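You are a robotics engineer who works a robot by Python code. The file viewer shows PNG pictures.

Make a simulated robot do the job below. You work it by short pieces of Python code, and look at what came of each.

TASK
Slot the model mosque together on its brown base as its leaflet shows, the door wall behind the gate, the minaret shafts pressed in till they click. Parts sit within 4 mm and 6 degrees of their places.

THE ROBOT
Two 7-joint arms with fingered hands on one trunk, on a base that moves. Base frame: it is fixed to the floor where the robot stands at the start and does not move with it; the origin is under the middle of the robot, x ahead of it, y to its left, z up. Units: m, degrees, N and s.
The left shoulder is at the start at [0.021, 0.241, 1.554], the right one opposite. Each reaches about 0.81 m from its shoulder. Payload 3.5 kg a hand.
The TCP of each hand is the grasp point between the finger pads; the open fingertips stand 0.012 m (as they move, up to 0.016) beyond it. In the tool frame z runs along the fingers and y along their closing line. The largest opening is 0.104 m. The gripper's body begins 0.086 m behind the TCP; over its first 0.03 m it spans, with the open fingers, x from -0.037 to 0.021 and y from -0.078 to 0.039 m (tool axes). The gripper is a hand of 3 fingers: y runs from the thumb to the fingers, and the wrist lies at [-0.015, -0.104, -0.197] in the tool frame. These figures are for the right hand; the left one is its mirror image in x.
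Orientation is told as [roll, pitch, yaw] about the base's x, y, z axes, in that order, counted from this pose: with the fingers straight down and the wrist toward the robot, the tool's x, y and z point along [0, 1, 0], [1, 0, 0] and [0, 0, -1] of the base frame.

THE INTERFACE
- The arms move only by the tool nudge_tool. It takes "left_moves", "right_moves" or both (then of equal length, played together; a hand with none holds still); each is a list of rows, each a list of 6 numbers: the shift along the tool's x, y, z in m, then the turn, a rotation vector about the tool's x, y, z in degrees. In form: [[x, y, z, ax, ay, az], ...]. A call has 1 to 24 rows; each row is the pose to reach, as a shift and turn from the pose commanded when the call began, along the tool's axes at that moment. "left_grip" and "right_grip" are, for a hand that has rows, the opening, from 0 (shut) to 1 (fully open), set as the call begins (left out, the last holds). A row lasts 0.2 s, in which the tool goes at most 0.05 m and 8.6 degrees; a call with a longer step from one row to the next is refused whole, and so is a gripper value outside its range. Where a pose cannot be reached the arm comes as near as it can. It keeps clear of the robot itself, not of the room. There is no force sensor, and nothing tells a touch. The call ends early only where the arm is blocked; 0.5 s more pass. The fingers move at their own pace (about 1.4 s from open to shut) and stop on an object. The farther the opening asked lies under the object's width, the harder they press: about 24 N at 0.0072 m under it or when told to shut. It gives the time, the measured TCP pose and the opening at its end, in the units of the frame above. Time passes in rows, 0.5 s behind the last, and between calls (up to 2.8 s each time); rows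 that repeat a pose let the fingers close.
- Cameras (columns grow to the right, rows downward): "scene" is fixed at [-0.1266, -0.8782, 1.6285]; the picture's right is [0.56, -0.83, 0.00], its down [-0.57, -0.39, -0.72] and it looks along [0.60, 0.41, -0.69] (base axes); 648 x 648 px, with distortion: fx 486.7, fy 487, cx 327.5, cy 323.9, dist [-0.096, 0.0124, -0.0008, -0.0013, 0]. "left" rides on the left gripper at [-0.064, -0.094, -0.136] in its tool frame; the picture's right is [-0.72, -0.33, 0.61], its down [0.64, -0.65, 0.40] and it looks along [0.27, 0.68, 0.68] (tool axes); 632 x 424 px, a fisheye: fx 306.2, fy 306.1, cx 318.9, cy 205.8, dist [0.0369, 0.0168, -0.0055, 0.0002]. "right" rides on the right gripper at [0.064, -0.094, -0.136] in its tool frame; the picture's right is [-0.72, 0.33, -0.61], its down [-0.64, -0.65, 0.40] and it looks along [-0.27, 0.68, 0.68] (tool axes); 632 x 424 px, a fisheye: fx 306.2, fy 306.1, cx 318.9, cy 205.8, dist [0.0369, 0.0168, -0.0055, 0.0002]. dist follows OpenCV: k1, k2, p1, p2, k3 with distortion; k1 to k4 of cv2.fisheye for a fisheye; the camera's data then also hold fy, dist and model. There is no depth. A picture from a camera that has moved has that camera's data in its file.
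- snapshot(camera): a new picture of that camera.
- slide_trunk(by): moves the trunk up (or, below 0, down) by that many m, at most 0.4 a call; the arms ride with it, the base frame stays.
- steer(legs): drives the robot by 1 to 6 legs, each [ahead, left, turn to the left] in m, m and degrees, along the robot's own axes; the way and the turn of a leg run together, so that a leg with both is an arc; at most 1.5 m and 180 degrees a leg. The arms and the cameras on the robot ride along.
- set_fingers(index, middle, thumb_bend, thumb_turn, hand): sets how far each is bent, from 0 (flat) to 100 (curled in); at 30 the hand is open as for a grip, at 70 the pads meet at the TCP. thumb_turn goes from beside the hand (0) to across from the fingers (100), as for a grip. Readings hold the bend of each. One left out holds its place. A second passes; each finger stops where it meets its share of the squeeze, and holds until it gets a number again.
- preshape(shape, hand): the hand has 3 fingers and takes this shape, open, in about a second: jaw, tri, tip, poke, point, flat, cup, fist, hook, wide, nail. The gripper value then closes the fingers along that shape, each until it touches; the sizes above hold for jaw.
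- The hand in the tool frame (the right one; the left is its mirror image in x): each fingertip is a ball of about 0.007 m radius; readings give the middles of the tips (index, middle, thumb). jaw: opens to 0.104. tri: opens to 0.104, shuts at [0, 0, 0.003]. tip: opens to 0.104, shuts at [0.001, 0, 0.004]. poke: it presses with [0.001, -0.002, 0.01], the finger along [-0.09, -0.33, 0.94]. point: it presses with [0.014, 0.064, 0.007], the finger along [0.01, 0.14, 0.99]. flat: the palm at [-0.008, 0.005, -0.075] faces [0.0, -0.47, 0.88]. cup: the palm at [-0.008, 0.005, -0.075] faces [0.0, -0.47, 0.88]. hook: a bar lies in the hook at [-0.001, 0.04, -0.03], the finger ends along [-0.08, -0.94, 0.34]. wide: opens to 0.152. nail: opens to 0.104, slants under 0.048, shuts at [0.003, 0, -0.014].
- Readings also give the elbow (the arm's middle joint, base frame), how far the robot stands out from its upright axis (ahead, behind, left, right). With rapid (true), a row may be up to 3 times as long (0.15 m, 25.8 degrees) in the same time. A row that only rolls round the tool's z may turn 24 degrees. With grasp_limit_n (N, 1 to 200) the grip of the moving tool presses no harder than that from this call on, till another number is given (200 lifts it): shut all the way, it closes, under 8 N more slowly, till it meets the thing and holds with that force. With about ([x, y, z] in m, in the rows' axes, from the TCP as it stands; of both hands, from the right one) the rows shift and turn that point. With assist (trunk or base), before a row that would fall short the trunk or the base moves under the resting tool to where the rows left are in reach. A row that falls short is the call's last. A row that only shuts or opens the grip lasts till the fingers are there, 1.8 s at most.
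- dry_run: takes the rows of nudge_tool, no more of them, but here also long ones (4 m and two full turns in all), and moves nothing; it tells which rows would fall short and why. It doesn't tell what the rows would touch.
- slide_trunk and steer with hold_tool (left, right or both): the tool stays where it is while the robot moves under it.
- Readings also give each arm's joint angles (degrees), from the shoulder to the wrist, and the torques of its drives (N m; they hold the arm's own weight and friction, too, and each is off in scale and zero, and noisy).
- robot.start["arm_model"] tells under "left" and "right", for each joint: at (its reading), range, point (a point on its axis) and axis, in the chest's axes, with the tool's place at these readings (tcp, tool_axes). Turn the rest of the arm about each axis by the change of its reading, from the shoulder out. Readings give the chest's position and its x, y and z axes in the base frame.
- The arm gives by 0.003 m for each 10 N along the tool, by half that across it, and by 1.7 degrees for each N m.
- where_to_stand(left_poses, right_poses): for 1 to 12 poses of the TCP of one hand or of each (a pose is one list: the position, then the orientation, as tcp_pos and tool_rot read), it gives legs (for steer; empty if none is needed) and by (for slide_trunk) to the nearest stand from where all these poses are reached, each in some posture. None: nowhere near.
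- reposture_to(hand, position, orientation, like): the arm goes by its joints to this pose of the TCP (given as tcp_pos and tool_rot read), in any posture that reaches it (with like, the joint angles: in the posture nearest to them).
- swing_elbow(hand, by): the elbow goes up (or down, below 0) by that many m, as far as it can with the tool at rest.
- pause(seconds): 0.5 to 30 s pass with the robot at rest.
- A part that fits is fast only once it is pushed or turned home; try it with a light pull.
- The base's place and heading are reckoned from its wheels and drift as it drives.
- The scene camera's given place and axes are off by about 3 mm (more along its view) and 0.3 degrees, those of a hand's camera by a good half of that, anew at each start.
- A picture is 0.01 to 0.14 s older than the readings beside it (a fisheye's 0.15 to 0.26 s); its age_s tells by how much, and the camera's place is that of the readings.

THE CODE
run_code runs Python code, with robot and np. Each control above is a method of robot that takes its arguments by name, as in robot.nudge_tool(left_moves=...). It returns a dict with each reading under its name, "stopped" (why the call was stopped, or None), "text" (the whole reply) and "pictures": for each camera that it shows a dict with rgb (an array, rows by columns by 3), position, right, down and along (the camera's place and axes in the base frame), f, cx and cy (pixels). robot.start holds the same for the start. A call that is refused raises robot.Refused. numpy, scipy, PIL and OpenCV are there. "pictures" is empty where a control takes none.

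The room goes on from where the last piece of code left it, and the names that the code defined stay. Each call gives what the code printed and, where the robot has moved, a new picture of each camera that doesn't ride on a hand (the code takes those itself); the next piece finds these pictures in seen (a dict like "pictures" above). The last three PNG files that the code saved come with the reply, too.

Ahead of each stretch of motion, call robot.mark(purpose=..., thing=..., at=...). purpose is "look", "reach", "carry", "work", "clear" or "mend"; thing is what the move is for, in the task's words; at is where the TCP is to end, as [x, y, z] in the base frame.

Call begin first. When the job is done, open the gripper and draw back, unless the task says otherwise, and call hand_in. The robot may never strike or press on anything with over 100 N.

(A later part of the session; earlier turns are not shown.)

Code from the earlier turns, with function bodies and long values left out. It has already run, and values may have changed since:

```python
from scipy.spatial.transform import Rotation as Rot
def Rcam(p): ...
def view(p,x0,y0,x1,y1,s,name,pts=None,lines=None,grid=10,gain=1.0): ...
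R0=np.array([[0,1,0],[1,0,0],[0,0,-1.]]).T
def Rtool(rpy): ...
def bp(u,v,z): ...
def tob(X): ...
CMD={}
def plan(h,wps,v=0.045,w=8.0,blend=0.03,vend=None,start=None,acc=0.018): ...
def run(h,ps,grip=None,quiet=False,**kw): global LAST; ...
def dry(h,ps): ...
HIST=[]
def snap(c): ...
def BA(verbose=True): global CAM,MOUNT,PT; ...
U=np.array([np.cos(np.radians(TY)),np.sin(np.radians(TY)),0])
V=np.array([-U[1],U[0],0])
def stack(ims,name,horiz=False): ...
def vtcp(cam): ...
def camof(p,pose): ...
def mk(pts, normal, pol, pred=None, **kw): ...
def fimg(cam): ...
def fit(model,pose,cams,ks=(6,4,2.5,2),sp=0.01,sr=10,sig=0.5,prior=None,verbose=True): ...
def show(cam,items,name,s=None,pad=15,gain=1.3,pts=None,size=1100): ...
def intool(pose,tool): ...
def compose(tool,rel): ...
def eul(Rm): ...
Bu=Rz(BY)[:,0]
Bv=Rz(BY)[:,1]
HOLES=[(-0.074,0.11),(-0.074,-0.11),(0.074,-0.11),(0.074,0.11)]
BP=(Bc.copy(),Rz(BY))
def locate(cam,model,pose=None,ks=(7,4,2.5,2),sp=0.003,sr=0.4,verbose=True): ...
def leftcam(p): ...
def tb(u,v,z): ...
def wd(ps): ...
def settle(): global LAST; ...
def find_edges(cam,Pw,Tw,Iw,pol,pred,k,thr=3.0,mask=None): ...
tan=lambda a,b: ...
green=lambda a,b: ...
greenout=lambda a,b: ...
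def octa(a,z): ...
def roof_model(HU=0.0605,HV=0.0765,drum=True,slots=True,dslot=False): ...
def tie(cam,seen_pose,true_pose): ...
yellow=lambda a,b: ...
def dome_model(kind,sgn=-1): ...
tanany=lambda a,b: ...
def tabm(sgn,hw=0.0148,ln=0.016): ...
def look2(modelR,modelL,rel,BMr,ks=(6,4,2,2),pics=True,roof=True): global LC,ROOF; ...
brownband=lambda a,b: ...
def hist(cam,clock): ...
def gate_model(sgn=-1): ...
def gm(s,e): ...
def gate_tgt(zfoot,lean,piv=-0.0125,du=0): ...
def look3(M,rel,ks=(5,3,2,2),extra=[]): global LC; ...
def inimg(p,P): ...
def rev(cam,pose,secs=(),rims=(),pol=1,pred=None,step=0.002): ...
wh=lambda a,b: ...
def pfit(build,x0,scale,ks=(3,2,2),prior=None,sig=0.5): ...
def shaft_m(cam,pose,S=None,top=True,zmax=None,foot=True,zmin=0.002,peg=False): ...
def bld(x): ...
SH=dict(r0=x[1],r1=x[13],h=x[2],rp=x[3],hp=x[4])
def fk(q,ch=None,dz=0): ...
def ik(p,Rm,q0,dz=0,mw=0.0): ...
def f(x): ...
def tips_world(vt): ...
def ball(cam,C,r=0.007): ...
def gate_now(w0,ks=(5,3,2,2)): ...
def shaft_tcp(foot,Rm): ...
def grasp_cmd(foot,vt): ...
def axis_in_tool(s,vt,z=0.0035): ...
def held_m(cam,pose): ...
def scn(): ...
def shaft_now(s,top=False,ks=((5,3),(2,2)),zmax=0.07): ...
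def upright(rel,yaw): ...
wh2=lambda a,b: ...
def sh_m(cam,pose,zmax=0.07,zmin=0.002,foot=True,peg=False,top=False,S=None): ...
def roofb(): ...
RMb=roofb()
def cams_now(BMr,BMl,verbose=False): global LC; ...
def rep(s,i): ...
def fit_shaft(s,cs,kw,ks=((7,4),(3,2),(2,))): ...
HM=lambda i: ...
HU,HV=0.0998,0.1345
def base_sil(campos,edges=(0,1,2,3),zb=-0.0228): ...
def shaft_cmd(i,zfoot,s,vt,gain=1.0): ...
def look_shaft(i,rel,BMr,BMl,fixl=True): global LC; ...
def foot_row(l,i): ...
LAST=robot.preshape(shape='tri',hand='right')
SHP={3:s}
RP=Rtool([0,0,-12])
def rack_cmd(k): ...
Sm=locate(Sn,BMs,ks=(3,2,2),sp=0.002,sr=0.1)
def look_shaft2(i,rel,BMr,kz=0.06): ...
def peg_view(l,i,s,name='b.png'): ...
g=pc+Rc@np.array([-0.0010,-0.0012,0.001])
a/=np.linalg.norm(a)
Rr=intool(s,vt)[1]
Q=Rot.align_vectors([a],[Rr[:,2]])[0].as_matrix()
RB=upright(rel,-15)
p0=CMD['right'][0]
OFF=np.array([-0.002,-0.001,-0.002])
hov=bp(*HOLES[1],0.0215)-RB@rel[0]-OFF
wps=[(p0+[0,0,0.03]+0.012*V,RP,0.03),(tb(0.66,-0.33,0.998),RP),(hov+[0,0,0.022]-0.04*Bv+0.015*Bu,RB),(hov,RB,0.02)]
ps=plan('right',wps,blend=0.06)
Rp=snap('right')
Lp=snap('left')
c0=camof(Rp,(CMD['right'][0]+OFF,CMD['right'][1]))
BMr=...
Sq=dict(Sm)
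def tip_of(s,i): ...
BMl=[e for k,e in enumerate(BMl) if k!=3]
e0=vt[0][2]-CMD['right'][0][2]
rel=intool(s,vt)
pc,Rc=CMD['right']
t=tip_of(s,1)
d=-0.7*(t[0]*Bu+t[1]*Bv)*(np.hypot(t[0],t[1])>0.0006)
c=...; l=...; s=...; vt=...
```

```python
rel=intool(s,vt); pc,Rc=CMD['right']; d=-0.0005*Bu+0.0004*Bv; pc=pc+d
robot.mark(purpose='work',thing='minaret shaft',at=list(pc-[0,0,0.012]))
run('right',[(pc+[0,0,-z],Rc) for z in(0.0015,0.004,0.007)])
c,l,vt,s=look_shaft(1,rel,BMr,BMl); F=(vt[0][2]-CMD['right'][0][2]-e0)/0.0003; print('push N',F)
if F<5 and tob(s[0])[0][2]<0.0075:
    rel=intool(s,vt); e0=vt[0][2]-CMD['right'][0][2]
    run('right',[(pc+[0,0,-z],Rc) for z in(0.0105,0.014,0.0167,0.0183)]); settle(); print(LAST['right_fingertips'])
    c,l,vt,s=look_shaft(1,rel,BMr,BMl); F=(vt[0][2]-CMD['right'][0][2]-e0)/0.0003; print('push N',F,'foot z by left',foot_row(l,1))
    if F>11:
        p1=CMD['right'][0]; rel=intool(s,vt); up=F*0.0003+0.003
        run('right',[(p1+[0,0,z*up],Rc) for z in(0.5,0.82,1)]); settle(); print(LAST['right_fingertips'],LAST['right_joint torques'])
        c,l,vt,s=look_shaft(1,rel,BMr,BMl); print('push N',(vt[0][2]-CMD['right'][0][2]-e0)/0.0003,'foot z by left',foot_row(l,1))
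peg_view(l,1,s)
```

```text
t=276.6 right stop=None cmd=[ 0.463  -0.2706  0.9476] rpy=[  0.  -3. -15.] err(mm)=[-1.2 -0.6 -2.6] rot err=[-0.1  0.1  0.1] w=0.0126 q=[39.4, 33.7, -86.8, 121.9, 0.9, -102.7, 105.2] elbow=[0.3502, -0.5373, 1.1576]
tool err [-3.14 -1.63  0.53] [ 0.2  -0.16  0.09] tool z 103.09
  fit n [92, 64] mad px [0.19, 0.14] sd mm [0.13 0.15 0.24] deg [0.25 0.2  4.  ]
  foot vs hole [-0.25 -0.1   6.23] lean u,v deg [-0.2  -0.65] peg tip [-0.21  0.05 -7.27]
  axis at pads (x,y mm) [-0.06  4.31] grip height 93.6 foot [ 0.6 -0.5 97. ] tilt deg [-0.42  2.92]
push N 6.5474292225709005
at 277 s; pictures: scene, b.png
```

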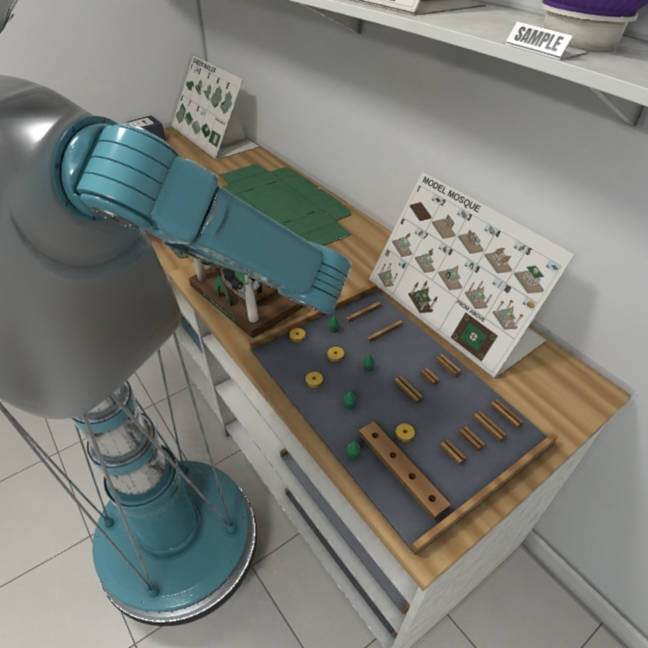

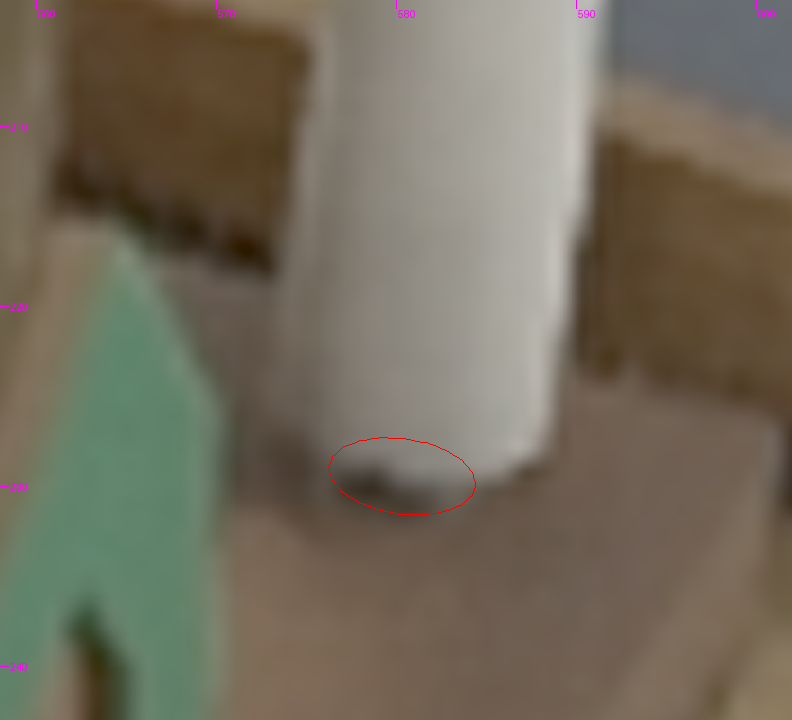

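```python
rel=intool(s,vt); e0=-0.0015
run('right',[(pc+[0,0,-z],Rc) for z in(0.0105,0.014,0.0167,0.0183)]); settle(); print(LAST['right_fingertips'])
c,l,vt,s=look_shaft(1,rel,BMr,BMl); F=(vt[0][2]-CMD['right'][0][2]-e0)/0.0003; print('push N',F,'foot z by left',foot_row(l,1))
if F>11:
    p1=CMD['right'][0]; rel=intool(s,vt); up=F*0.0003+0.003
    run('right',[(p1+[0,0,z*up],Rc) for z in(0.5,0.82,1)]); settle(); print(LAST['right_fingertips'],LAST['right_joint torques'])
    c,l,vt,s=look_shaft(1,rel,BMr,BMl); print('push N',(vt[0][2]-CMD['right'][0][2]-e0)/0.0003,'foot z by left',foot_row(l,1))
peg_view(l,1,s)
```

```text
t=277.6 right stop=None cmd=[ 0.463  -0.2706  0.9363] rpy=[  0.  -3. -15.] err(mm)=[-0.5 -3.   4.1] rot err=[ 0.  -0.3 -0.1] w=0.0129 q=[38.8, 33.7, -87.0, 120.9, -0.2, -101.8, 105.5] elbow=[0.3546, -0.5341, 1.1574]
t=278.1 right stop=None cmd=[ 0.463  -0.2706  0.9363] rpy=[  0.  -3. -15.] err(mm)=[-0.4 -3.   4.1] rot err=[ 0.  -0.3 -0.1] w=0.013 q=[38.8, 33.7, -86.9, 120.9, -0.2, -101.8, 105.4] elbow=[0.3546, -0.5341, 1.1574]
[[0.009, 0.0119, 0.0025], [-0.0086, 0.0144, 0.0028], [0.0001, -0.0108, 0.0017]]
tool err [-2.23 -2.13  4.01] [ 0.29 -0.6   0.01] tool z 95.28
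  fit n [91, 61] mad px [0.2, 0.2] sd mm [0.15 0.17 0.3 ] deg [0.26 0.23 4.  ]
  foot vs hole [-0.25 -0.67 -0.19] lean u,v deg [ 0.78 -0.92] peg tip [ -0.44  -0.45 -13.69]
  axis at pads (x,y mm) [-0.74  4.92] grip height 92.3 foot [-0.  -2.  95.5] tilt deg [-0.45  4.32]
push N 18.362995100665668 foot z by left 0.494405368451142
t=278.8 right stop=None cmd=[ 0.463  -0.2706  0.9449] rpy=[  0.  -3. -15.] err(mm)=[ 0.1 -0.8 -2.3] rot err=[-0. -0.  0.] w=0.0126 q=[38.8, 33.7, -86.6, 121.3, 0.3, -102.1, 105.1] elbow=[0.3511, -0.5367, 1.1551]
t=279.3 right stop=None cmd=[ 0.463  -0.2706  0.9449] rpy=[  0.  -3. -15.] err(mm)=[ 0.1 -0.8 -2.3] rot err=[-0. -0.  0.] w=0.0127 q=[38.8, 33.7, -86.6, 121.3, 0.3, -102.1, 105.1] elbow=[0.3511, -0.5367, 1.1551]
[[0.009, 0.0119, 0.0025], [-0.0088, 0.0151, 0.0041], [0.0001, -0.0108, 0.0017]] [6.8, -0.17, 3.73, 5.84, -0.42, -0.23, -0.06]
tool err [-2.53 -2.42 -3.43] [ 0.22 -0.22  0.12] tool z 96.34
  fit n [93, 68] mad px [0.14, 0.24] sd mm [0.14 0.16 0.32] deg [0.27 0.22 4.  ]
  foot vs hole [-0.4  -0.51  0.37] lean u,v deg [-0.48 -0.31] peg tip [ -0.29  -0.44 -13.12]
  axis at pads (x,y mm) [0.67 2.91] grip height 92.6 foot [ 0.8 -1.4 96. ] tilt deg [-0.06  2.68]
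push N -6.449937529253163 foot z by left 0.5707018696245536
at 279 s; pictures: scene, b.png
```

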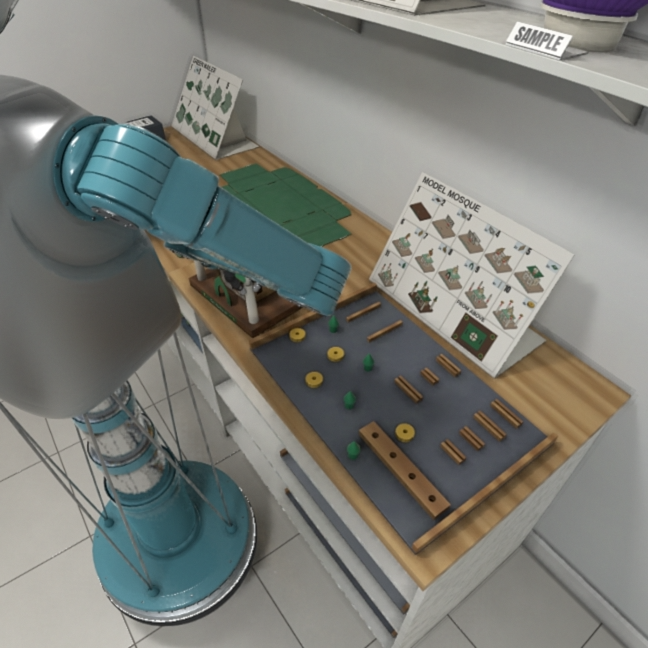

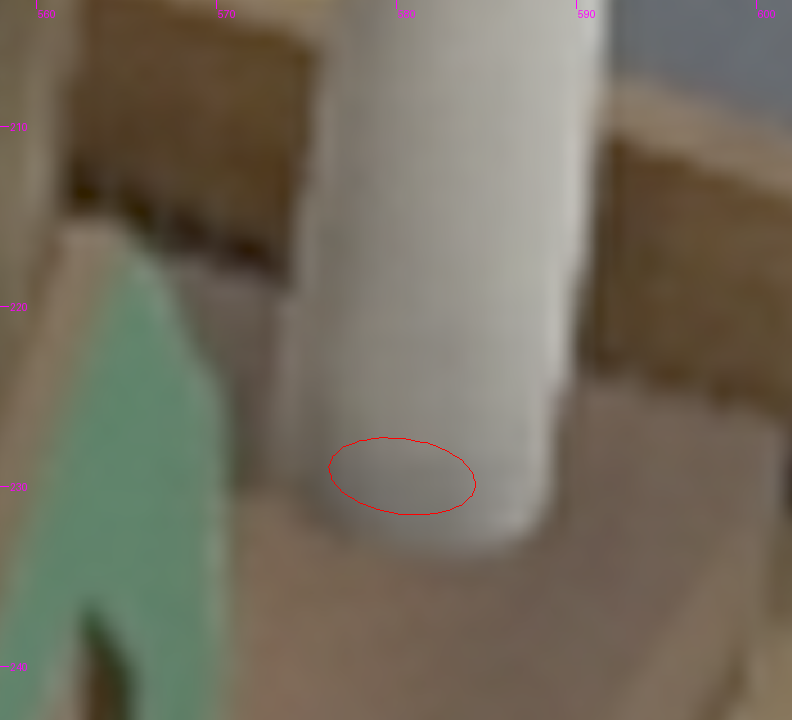

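```python
SHP[1]=s
YP=[0.5,0.4,-0.9]
yl=lambda a,b:(a[:,0]>1.5*a[:,2])&(a[:,1]>1.35*a[:,2])&(a[:,1]>0.72*a[:,0])&(a[:,0]>40)
RG_=dict(r=0.017,h=0.010,rh=0.0042)
def ring_m(cam,pose,G=None,hole=True,pred=None,pol=None):
    G=G or RG_; pred=pred or yl; pol=pol or YP
    rims=[(G['h'],G['r'],'far',pol,pred,85),(0,G['r'],'near',pol,pred,80)]
    M=rev(cam,pose,[(0.001,G['r'],G['h']-0.001,G['r'])],rims,pol,pred,step=0.0015)
    if hole: M+=rev(cam,pose,rims=[(G['h'],G['rh'],'near',-1,lambda a,b:yl(b,a),80)])
    return M
RK=['ring1','ring2','ring3','ring4']; CK=['cap1','cap2','cap3','cap4']
if 'cap4' not in PT: PT['cap4']=np.array([0.299,-0.650,0.874])
Pr=np.array([PT[k] for k in RK+CK])
for i,(cn,p) in enumerate(HIST):
    if cn=='right' and p['r'].get('clock',0)>130:
        ok=inimg(p,Pr)
        if ok.sum(): print(i,p['r'].get('clock'),ok.astype(int),np.round(p['position'],2),end=' | ')
print(Pr.round(4))
```

```text
96 130.2 [0 0 0 0 1 1 0 0] [ 0.46 -0.17  1.16] | 98 131.9 [0 0 0 0 1 1 0 0] [ 0.46 -0.17  1.13] | 100 137.5 [0 1 0 1 1 1 1 0] [ 0.42 -0.57  1.12] | 102 137.5 [0 1 0 1 1 1 1 0] [ 0.42 -0.57  1.12] | 104 139.5 [0 1 0 1 1 1 1 0] [ 0.42 -0.57  1.05] | 106 141.7 [0 1 0 1 1 1 1 0] [ 0.42 -0.57  1.05] | 108 146.2 [1 1 0 0 1 1 0 0] [ 0.39 -0.08  1.07] | 110 149.8 [1 1 1 1 1 1 1 0] [ 0.39 -0.07  1.05] | 112 151.4 [1 1 1 1 1 1 1 0] [ 0.39 -0.07  1.04] | 114 152.8 [1 1 1 1 1 1 1 0] [ 0.38 -0.07  1.02] | 116 153.7 [1 1 1 1 1 1 1 0] [ 0.38 -0.07  1.02] | 119 155.2 [1 1 1 1 1 1 1 0] [ 0.38 -0.07  1.05] | 121 156.4 [1 1 1 1 1 1 1 0] [ 0.38 -0.07  1.05] | 123 156.4 [1 1 1 1 1 1 1 0] [ 0.38 -0.07  1.05] | 125 157.3 [1 1 1 1 1 1 1 0] [ 0.38 -0.07  1.05] | 127 157.8 [1 1 1 1 1 1 1 0] [ 0.38 -0.07  1.05] | 129 159.7 [1 1 1 1 1 1 1 0] [ 0.38 -0.07  1.05] | 131 160.7 [1 1 1 1 1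 1 1 0] [ 0.38 -0.07  1.05] | 133 162.5 [1 1 1 1 1 1 1 0] [ 0.38 -0.06  1.04] | 135 164.5 [1 1 1 1 1 1 1 0] [ 0.38 -0.06  1.03] | 137 166.2 [1 1 0 0 1 1 0 0] [ 0.36 -0.1   1.04] | 139 167.8 [1 1 0 0 1 1 0 0] [ 0.36 -0.1   1.03] | 141 169.1 [1 1 0 0 1 1 0 0] [ 0.36 -0.1   1.02] | 143 170.3 [1 1 0 0 1 1 0 0] [ 0.36 -0.1   1.02] | 145 172.5 [1 0 0 0 1 0 0 0] [ 0.34 -0.1   1.03] | 148 178.0 [1 1 1 1 1 1 1 1] [ 0.28 -0.57  1.14] | 149 179.9 [1 1 1 1 1 1 1 1] [ 0.29 -0.57  1.08] | 150 181.8 [1 1 1 1 1 1 1 1] [ 0.29 -0.57  1.08] | 153 184.1 [1 1 1 1 1 1 1 1] [ 0.28 -0.57  1.08] | 155 186.1 [1 1 1 1 1 1 1 1] [ 0.28 -0.57  1.08] | 157 187.9 [1 1 1 1 1 1 1 1] [ 0.28 -0.57  1.11] | 181 213.3 [1 1 1 1 0 1 1 1] [ 0.25 -0.63  1.08] | 184 215.4 [1 1 1 1 0 1 1 1] [ 0.25 -0.63  1.08] | 186 215.4 [1 1 1 1 0 1 1 1] [ 0.25 -0.63  1.08] | 188 216.5 [1 1 1 1 1 1 1 1] [ 0.25 -0.63  1.11] | 190 220.5 [0 0 0 0 1 0 0 0] [ 0.53 -0.22  1.1 ] | 193 221.4 [0 0 0 0 1 0 0 0] [ 0.54 -0.21  1.09] | 195 222.9 [0 0 0 0 1 0 0 0] [ 0.54 -0.2   1.09] | 197 224.0 [0 0 0 0 1 0 0 0] [ 0.54 -0.2   1.08] | 199 225.6 [0 0 0 0 1 0 0 0] [ 0.54 -0.2   1.07] | 201 226.9 [0 0 0 0 1 0 0 0] [ 0.54 -0.2   1.07] | 203 233.1 [0 1 1 1 0 1 1 1] [ 0.23 -0.68  1.08] | 205 235.8 [1 1 1 1 0 1 1 1] [ 0.23 -0.68  1.11] | 207 241.0 [0 0 0 0 1 0 0 0] [0.42 0.01 1.1 ] | 209 242.6 [0 0 0 0 1 0 0 0] [0.41 0.01 1.09] | 211 244.0 [0 0 0 0 1 0 0 0] [0.41 0.01 1.09] | 213 245.6 [0 0 0 0 1 0 0 0] [0.42 0.01 1.09] | 215 247.4 [0 0 0 0 1 0 0 0] [0.42 0.01 1.08] | 217 249.3 [0 0 0 0 1 0 0 0] [0.41 0.01 1.09] | 219 250.7 [0 0 0 0 1 0 0 0] [0.41 0.   1.08] | 221 251.7 [0 0 0 0 1 0 0 0] [0.41 0.   1.08] | 223 253.0 [0 0 0 0 1 0 0 0] [0.41 0.   1.08] | 225 254.4 [0 0 0 0 1 0 0 0] [0.41 0.   1.08] | 227 255.5 [0 0 0 0 1 0 0 0] [0.41 0.   1.07] | 229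 257.0 [0 0 0 0 1 0 0 0] [0.41 0.   1.07] | 231 258.3 [0 0 0 0 1 0 0 0] [0.41 0.   1.07] | 233 265.5 [0 1 1 1 0 1 1 1] [ 0.21 -0.73  1.08] | 236 268.7 [0 1 1 1 0 1 1 1] [ 0.21 -0.73  1.1 ] | 238 273.0 [1 1 1 1 1 1 1 0] [ 0.38 -0.18  1.09] | 241 274.3 [1 1 1 1 1 1 1 0] [ 0.38 -0.19  1.09] | 243 275.7 [1 1 1 1 1 1 1 0] [ 0.38 -0.19  1.08] | 245 276.6 [1 1 1 1 1 1 1 0] [ 0.38 -0.18  1.08] | 247 278.1 [1 1 1 1 1 1 1 0] [ 0.38 -0.18  1.07] | 249 279.3 [1 1 1 1 1 1 1 0] [ 0.38 -0.18  1.07] | [[ 0.4926 -0.3785  0.8385]
 [ 0.4912 -0.484   0.8385]
 [ 0.4055 -0.4863  0.8383]
 [ 0.3936 -0.7071  0.8383]
 [ 0.5564 -0.4362  0.874 ]
 [ 0.5007 -0.5622  0.8741]
 [ 0.394  -0.5817  0.874 ]
 [ 0.299  -0.65    0.874 ]]
at 279 s; pictures: none, as the robot has not moved
```

```python
Lr=[p for cn,p in HIST if cn=='left' and abs(p['r'].get('clock',0)-172.5)<0.05][0]
Lq=[p for cn,p in HIST if cn=='left' and abs(p['r'].get('clock',0)-265.5)<0.05][0]
a=view(Lr,560,112,632,165,12,'a.png',gain=1.2); b=view(Lq,560,142,632,195,12,'a.png',gain=1.2); stack([a,b],'a.png',False)
view(HIST[148][1],60,120,330,400,4,'b.png',gain=1.2)
view(HIST[100][1],0,110,280,424,3.5,'c.png',gain=1.2)
```

```text
at 279 s; pictures: a.png, b.png, c.png
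```

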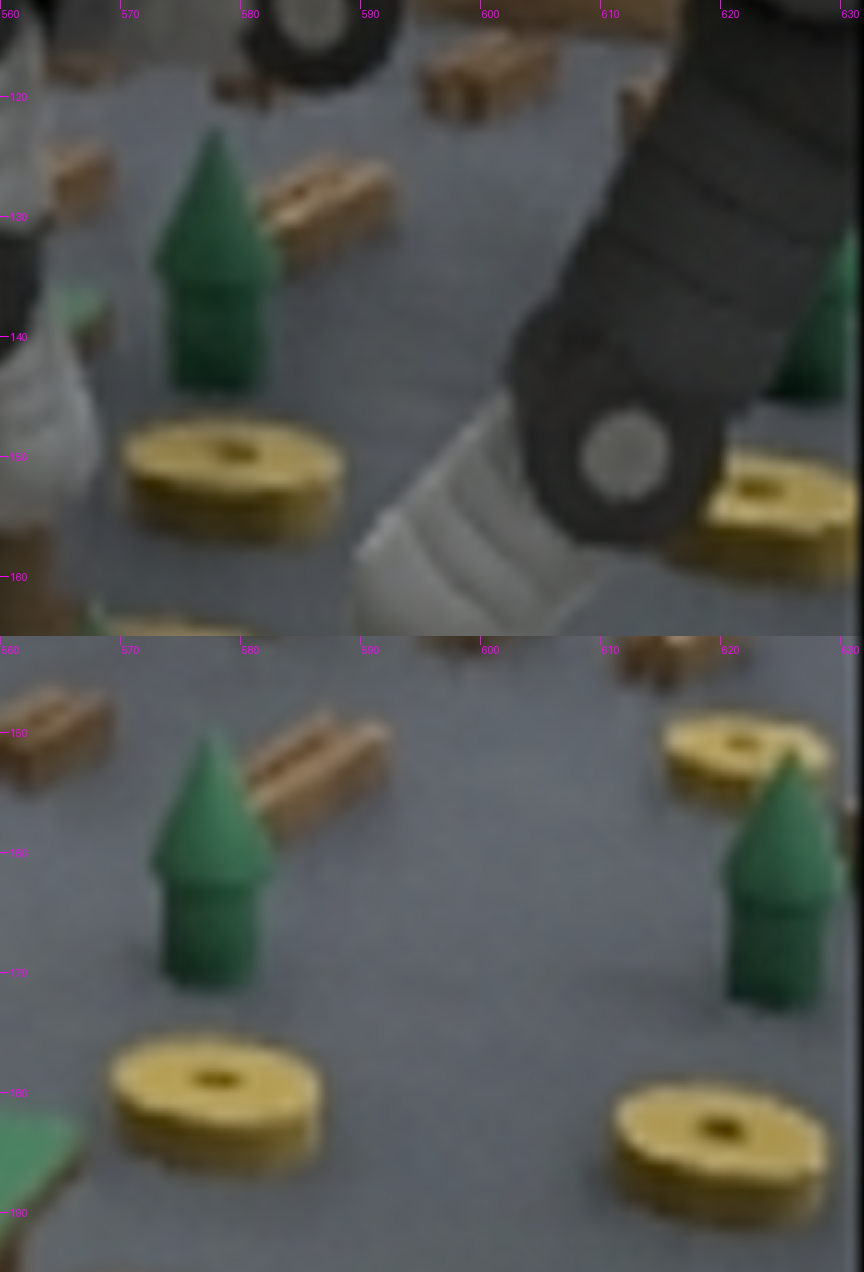

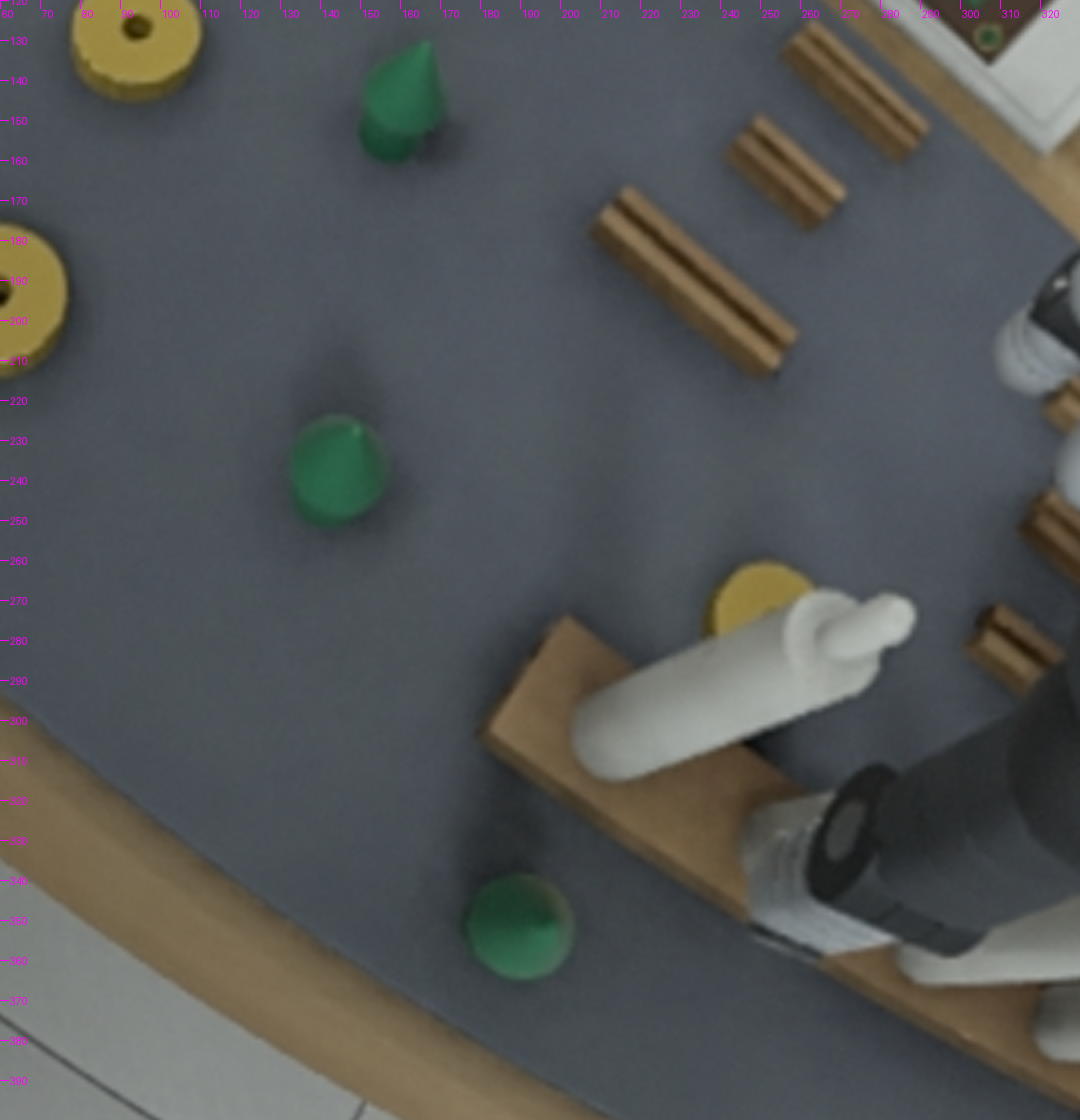

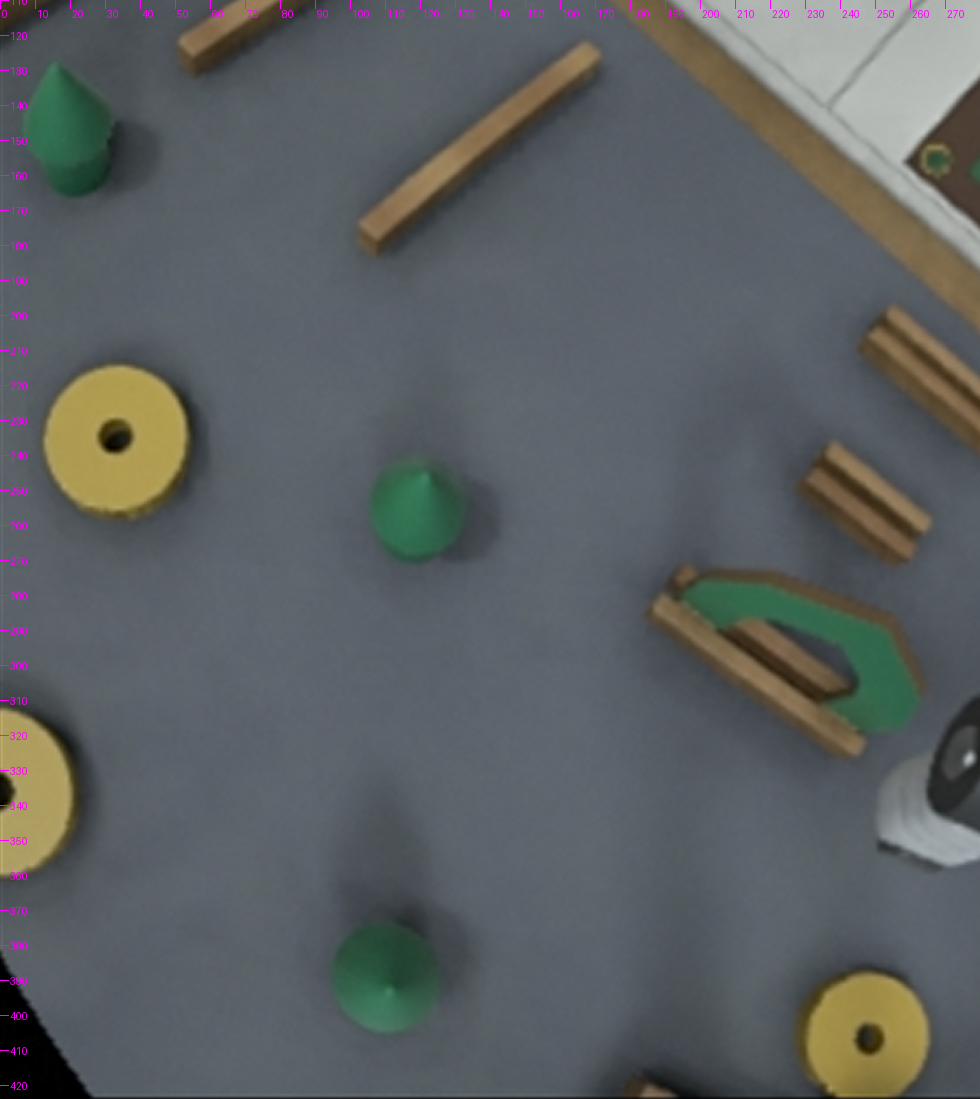

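```python
GP=[-0.9,0.7,0.0]
gr=lambda a,b:(a[:,1]>1.35*a[:,0])&(a[:,1]>1.1*a[:,2])
CP_=dict(rc=0.0085,hc=0.019,rb=0.0108,H=0.046)
def cap_m(cam,pose,C=None,cone=True,cyl=True,zc=None):
    C=C or CP_; q=pose[1].T@(cam['position']-pose[0]); d=np.hypot(q[0],q[1]); steep=(q[2]-C['hc'])/d
    k=C['rb']/(C['H']-C['hc']); hid=(C['rb']-C['rc'])*steep
    secs=[];rims=[]
    if cone and steep*k<0.85: secs.append((C['hc']+0.0005,C['rb']-0.0005*k,C['H']-0.004,0.004*k))
    elif cone: rims.append((C['hc'],C['rb'],'far',GP,gr,80))
    if cyl and hid<C['hc']*0.75:
        secs.append((0.0005,C['rc'],max(0.003,C['hc']-hid-0.004),C['rc'])); rims.append((0,C['rc'],'near',GP,gr,75))
    elif cone: rims.append((C['hc'],C['rb'],'near',GP,gr,80))
    return rev(cam,pose,secs,rims,GP,gr,step=0.0015)
Lc=locate(leftcam(Lq),BMl,ks=(3,2,2),sp=0.001,sr=0.2,verbose=False)
Sn=dict(CAM['S']); Sn['rgb']=[p for cn,p in HIST if cn=='scene'][-1]['rgb']; Sn.pop('_f',None)
views=[(Sn,range(8)),(Lc,(1,2,5,6)),(HIST[148][1],(1,4,5,6,7)),(HIST[100][1],(1,3,4,5,6)),(HIST[181][1],(3,5,6,7)),(HIST[112][1],())]
def rotcam(cm,v):
    q=dict(cm); Q=Rot.from_rotvec(v).as_matrix(); q['right'],q['down'],q['along']=Rcam(cm)@Q.T; return q
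for cm,_ in views: fimg(cm)
def bld(x):
    G=dict(r=x[1],h=x[2],rh=x[3]); C=dict(rc=x[4],hc=x[5],rb=x[6],H=x[7]); out=[]
    for j,(cm,ids) in enumerate(views[:5]):
        cq=rotcam(cm,x[24+3*j:27+3*j])
        for i in ids:
            ps_=(np.array([x[8+2*i],x[9+2*i],x[0]]),np.eye(3)); p0_=(np.array([*Pr[i,:2],0.828]),np.eye(3))
            out.append((cq,(ring_m(cq,ps_,G,hole=j>=2) if i<4 else cap_m(cq,ps_,C)),ps_))
    return out
x0=np.r_[0.8285,0.017,0.010,0.0042,0.0085,0.019,0.0108,0.046,Pr[:,:2].ravel(),np.zeros(15)]
sc=[0.003]*24+[0.0005]*3+[0.002]*3+[0.004]*9
try:
    x,sd=pfit(bld,x0,sc,ks=(4,2.5,2))
    print(x[:8].round(4),(sd[:8]*1000).round(2)); print(((x[8:24].reshape(8,2)-Pr[:,:2])*1000).round(1).tolist(),np.degrees(x[24:]).round(2))
except Exception as ex:
    import traceback; traceback.print_exc()
```

```text
pfit n [93, 93, 93, 93, 69, 69, 69, 67, 93, 82, 72, 47, 103, 69, 69, 54, 44, 103, 83, 69, 49, 54, 92, 71, 67, 33] mad [0.18, 0.15, 0.11, 0.19, 0.13, 0.12, 0.17, 0.22, 0.12, 0.11, 0.17, 0.22, 0.22, 0.11, 0.09, 0.33, 0.51, 0.21, 0.17, 0.13, 0.23, 0.14, 0.2, 0.2, 0.2, 0.46]
[0.829  0.0176 0.0092 0.0043 0.009  0.0187 0.0119 0.0482] [0.27 0.05 0.15 0.09 0.05 0.27 0.06 0.25]
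[[-0.1, -1.1], [0.1, -0.8], [-0.3, -0.7], [0.1, 0.2], [-0.2, -0.0], [-1.5, -0.8], [-1.8, -0.9], [1.0, 1.3]] [-0.05  0.02 -0.02  0.06 -0.04  0.04  0.09 -0.12  0.11  0.32  0.26 -0.04 -0.21  0.1  -0.03]
at 279 s; pictures: none, as the robot has not moved
```

```python
ZM=x[0]; RG_=dict(r=x[1],h=x[2],rh=x[3]); CP_=dict(rc=x[4],hc=x[5],rb=x[6],H=x[7])
RPOS=[np.array([x[8+2*i],x[9+2*i],ZM]) for i in range(4)]; CPOS=[np.array([x[16+2*i],x[17+2*i],ZM]) for i in range(4)]
print([(round(p@U,3),round(p@V,3)) for p in RPOS+CPOS])
view(Sn,235,275,425,470,5.5,'a.png',gain=1.1,lines=[[tb(u,v,0.845) for u in(0.5,0.8)] for v in(-0.12,-0.13,-0.14)]+[[tb(u,v,0.829) for v in(-0.1,-0.7)] for u in(0.48,0.5)])
```

```text
[(np.float64(0.597), np.float64(-0.175)), (np.float64(0.634), np.float64(-0.273)), (np.float64(0.554), np.float64(-0.307)), (np.float64(0.624), np.float64(-0.516)), (np.float64(0.677), np.float64(-0.204)), (np.float64(0.67), np.float64(-0.343)), (np.float64(0.577), np.float64(-0.4)), (np.float64(0.515), np.float64(-0.495))]
at 279 s; pictures: a.png
```

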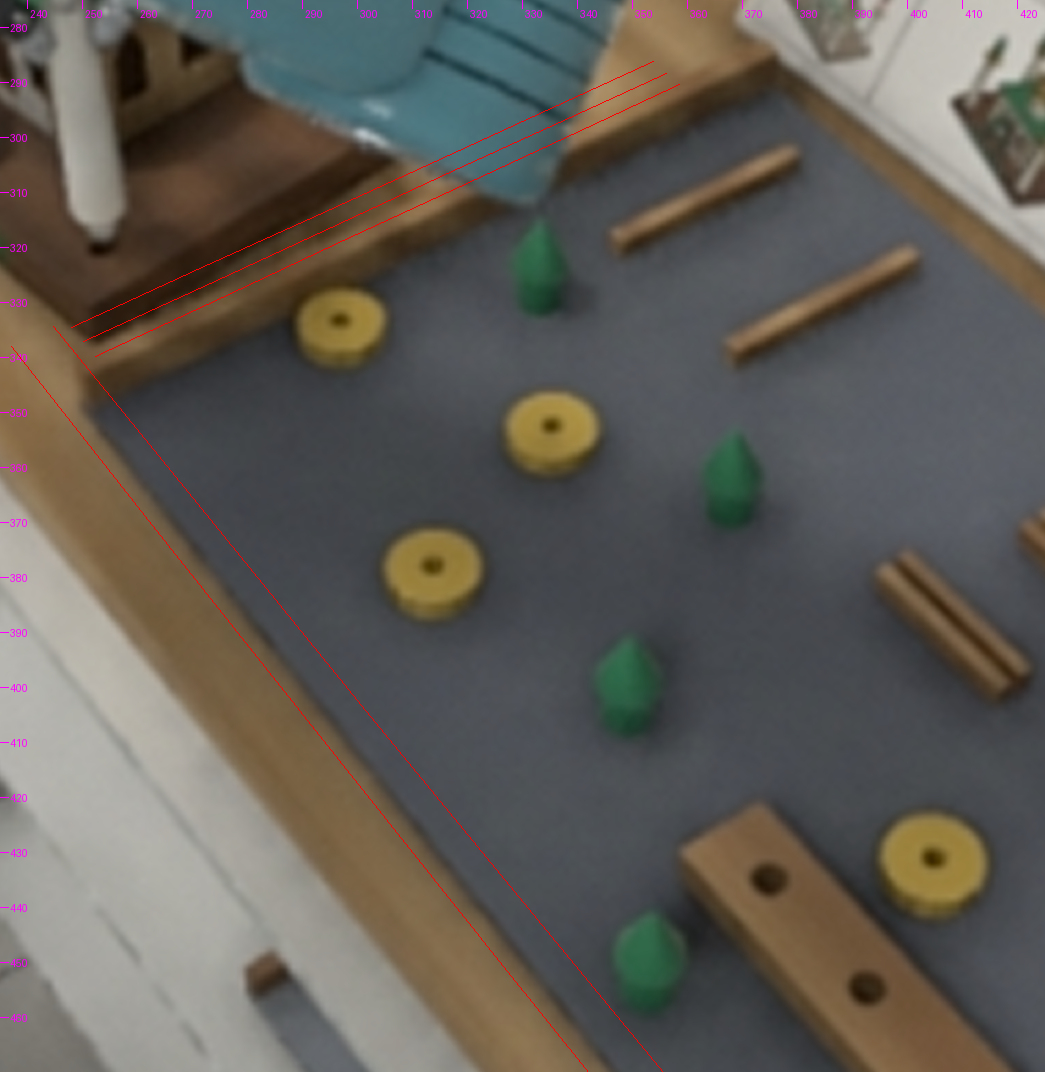

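```python
pc,Rc=CMD['right']; RQ=Rtool([0,0,-14]); OFF=np.array([-0.002,-0.0015,-0.0015])
RHO=np.array([0.0003,0.0008])           # where the ring's axis should lie in the tool
def ring_tcp(p,Rm,dz=0): return np.r_[(p-Rm@np.r_[RHO,0])[:2],ZM+0.0122+dz]
g=ring_tcp(RPOS[0],RQ,0.006)-OFF
top=pc+[0,0,0.06]
wps=[(top,Rc,0.03),(np.r_[g[:2],top[2]-0.01],RQ),(g+[0,0,0.03],RQ,0.04),(g,RQ,0.014)]
ps=plan('right',wps,blend=0.035); print(len(ps),wd(ps).min()); print(np.array([tob(p)[0] for p,_ in ps]).round(3).tolist()); dry('right',ps)
robot.mark(purpose='clear',thing='minaret shaft',at=list(top))
run('right',[CMD['right']],grip=0.47); print(LAST['right_fingertips'])
robot.mark(purpose='reach',thing='balcony ring',at=list(g-[0,0,0.006]))
run('right',ps); settle()
def scq():
    q=dict(CAM['S']); q['rgb']=snap('scene')['rgb']; q.pop('_f',None); return q
Rp=snap('right'); vt=vtcp(Rp)
r1=(RPOS[0].copy(),np.eye(3))
for k in((8,5),(3,2)): r1=fit(ring_m(Rp,r1),r1,[Rp],ks=k,sp=0.003,sr=0.5)
print(r1[0],RPOS[0],'in tool',(intool(r1,vt)[0]*1000).round(1))
show(Rp,[(ring_m(Rp,r1),r1)],'a.png',pad=50); Lp=snap('left'); view(Lp,540,130,632,240,9,'b.png',gain=1.4)
```

```text
10 0.28
[[-0.076, -0.109, 0.115], [-0.076, -0.11, 0.142], [-0.061, -0.137, 0.157], [-0.041, -0.173, 0.153], [-0.025, -0.204, 0.135], [-0.023, -0.207, 0.097], [-0.023, -0.207, 0.06], [-0.023, -0.207, 0.03], [-0.023, -0.207, 0.015], [-0.023, -0.207, 0.004]]
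every row is in reach
right fingertips at the last pose, as now bent (base frame): [[0.506, -0.374, 0.845], [0.503, -0.391, 0.844], [0.481, -0.377, 0.846]]
t=280.8 right stop=None cmd=[ 0.463  -0.2706  0.9449] rpy=[  0.  -3. -15.] err(mm)=[-2.  -1.6 -1.6] rot err=[-0. -0.  0.] w=0.0483 q=[38.9, 33.7, -86.6, 121.7, 0.4, -102.5, 105.0] elbow=[0.3511, -0.5367, 1.1551]
[[0.009, 0.032, 0.0047], [-0.0091, 0.0314, 0.0043], [0.0006, -0.0317, 0.0032]]
t=283.3 right stop=None cmd=[ 0.4937 -0.3782  0.8487] rpy=[  0.   0. -14.] err(mm)=[-2.  -0.3 -0.8] rot err=[-0.1 -0.2 -0. ] w=0.0488 q=[32.2, 47.9, -84.7, 106.5, -1.6, -71.6, 105.0] elbow=[0.3121, -0.602, 1.1781]
t=283.8 right stop=None cmd=[ 0.4937 -0.3782  0.8487] rpy=[  0.   0. -14.] err(mm)=[-2.  -0.3 -0.6] rot err=[-0.1 -0.1 -0. ] w=0.0486 q=[32.3, 47.9, -84.7, 106.6, -1.6, -71.7, 105.0] elbow=[0.3121, -0.602, 1.1781]
  fit n [96] mad px [0.18] sd mm [0.25 0.25 0.42] deg [0.41 0.41 0.5 ]
  fit n [82] mad px [0.14] sd mm [0.26 0.26 0.44] deg [0.42 0.41 0.5 ]
[ 0.4916 -0.379   0.8308] [ 0.4926 -0.3796  0.829 ] in tool [ 0.2 -1.3 16.1]
at 284 s; pictures: scene, a.png, b.png
```

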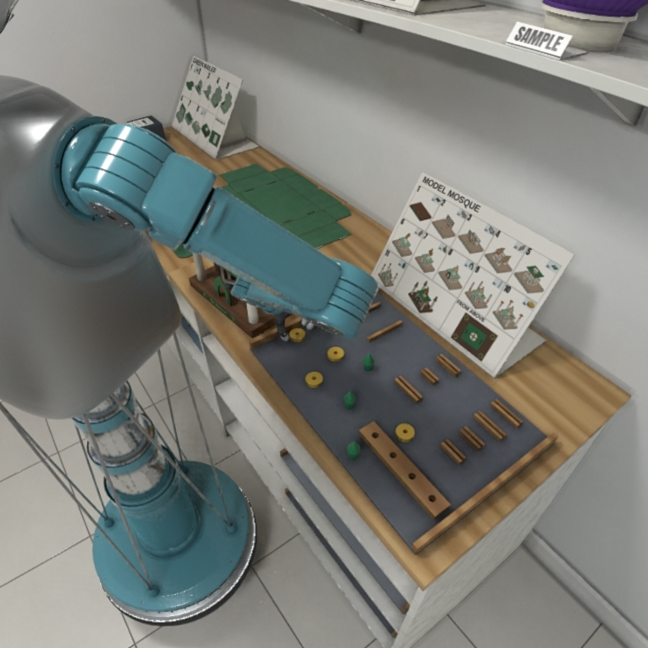

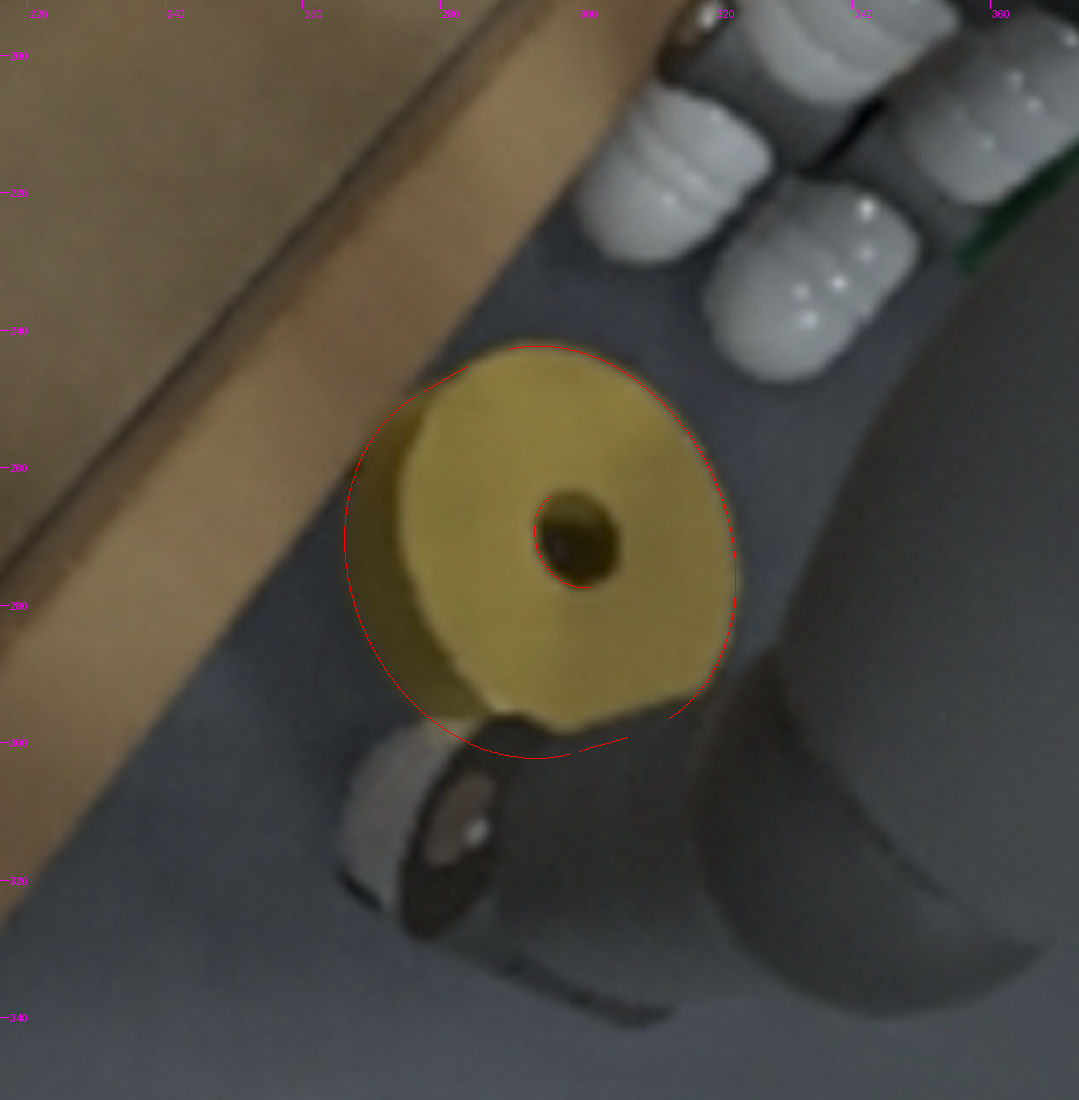

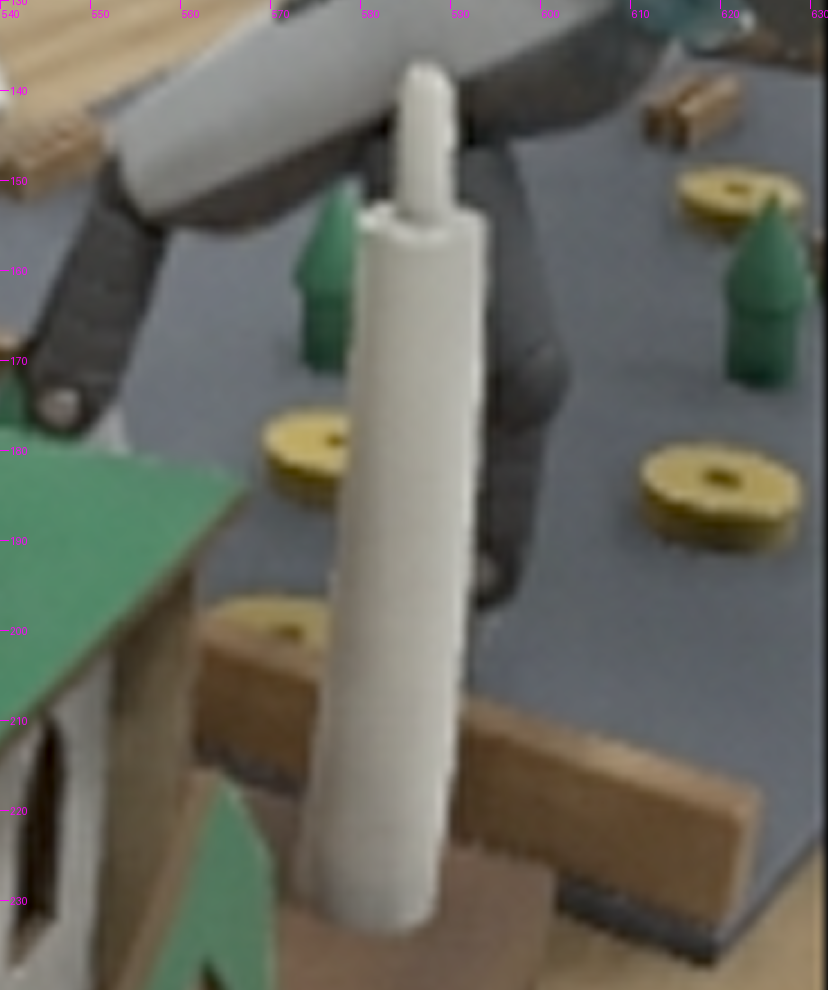

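```python
import inspect
pr=snap('right'); 
from PIL import Image
Image.fromarray(pr['rgb']).resize((1264,848),Image.LANCZOS).save('r.png')
ps_=snap('scene'); Image.fromarray(ps_['rgb']).resize((1296,1296),Image.LANCZOS).save('s.png')
print(CMD['right'][0], LAST.keys() if hasattr(LAST,'keys') else LAST)
```

```text
[ 0.4937 -0.3782  0.8487] dict_keys(['stopped', 'text', 'clock', 'left_tcp_pos', 'left_tool_rot', 'left_width', 'left_shape', 'left_bend', 'left_fingertips', 'left_joint angles', 'left_joint torques', 'left_elbow', 'right_tcp_pos', 'right_tool_rot', 'right_width', 'right_shape', 'right_bend', 'right_fingertips', 'right_joint angles', 'right_joint torques', 'right_elbow', 'trunk travel left (down, up)', 'robot x, y, heading', 'stands out', 'chest position', 'chest axes', 'pictures'])
at 284 s; pictures: r.png, s.png
```

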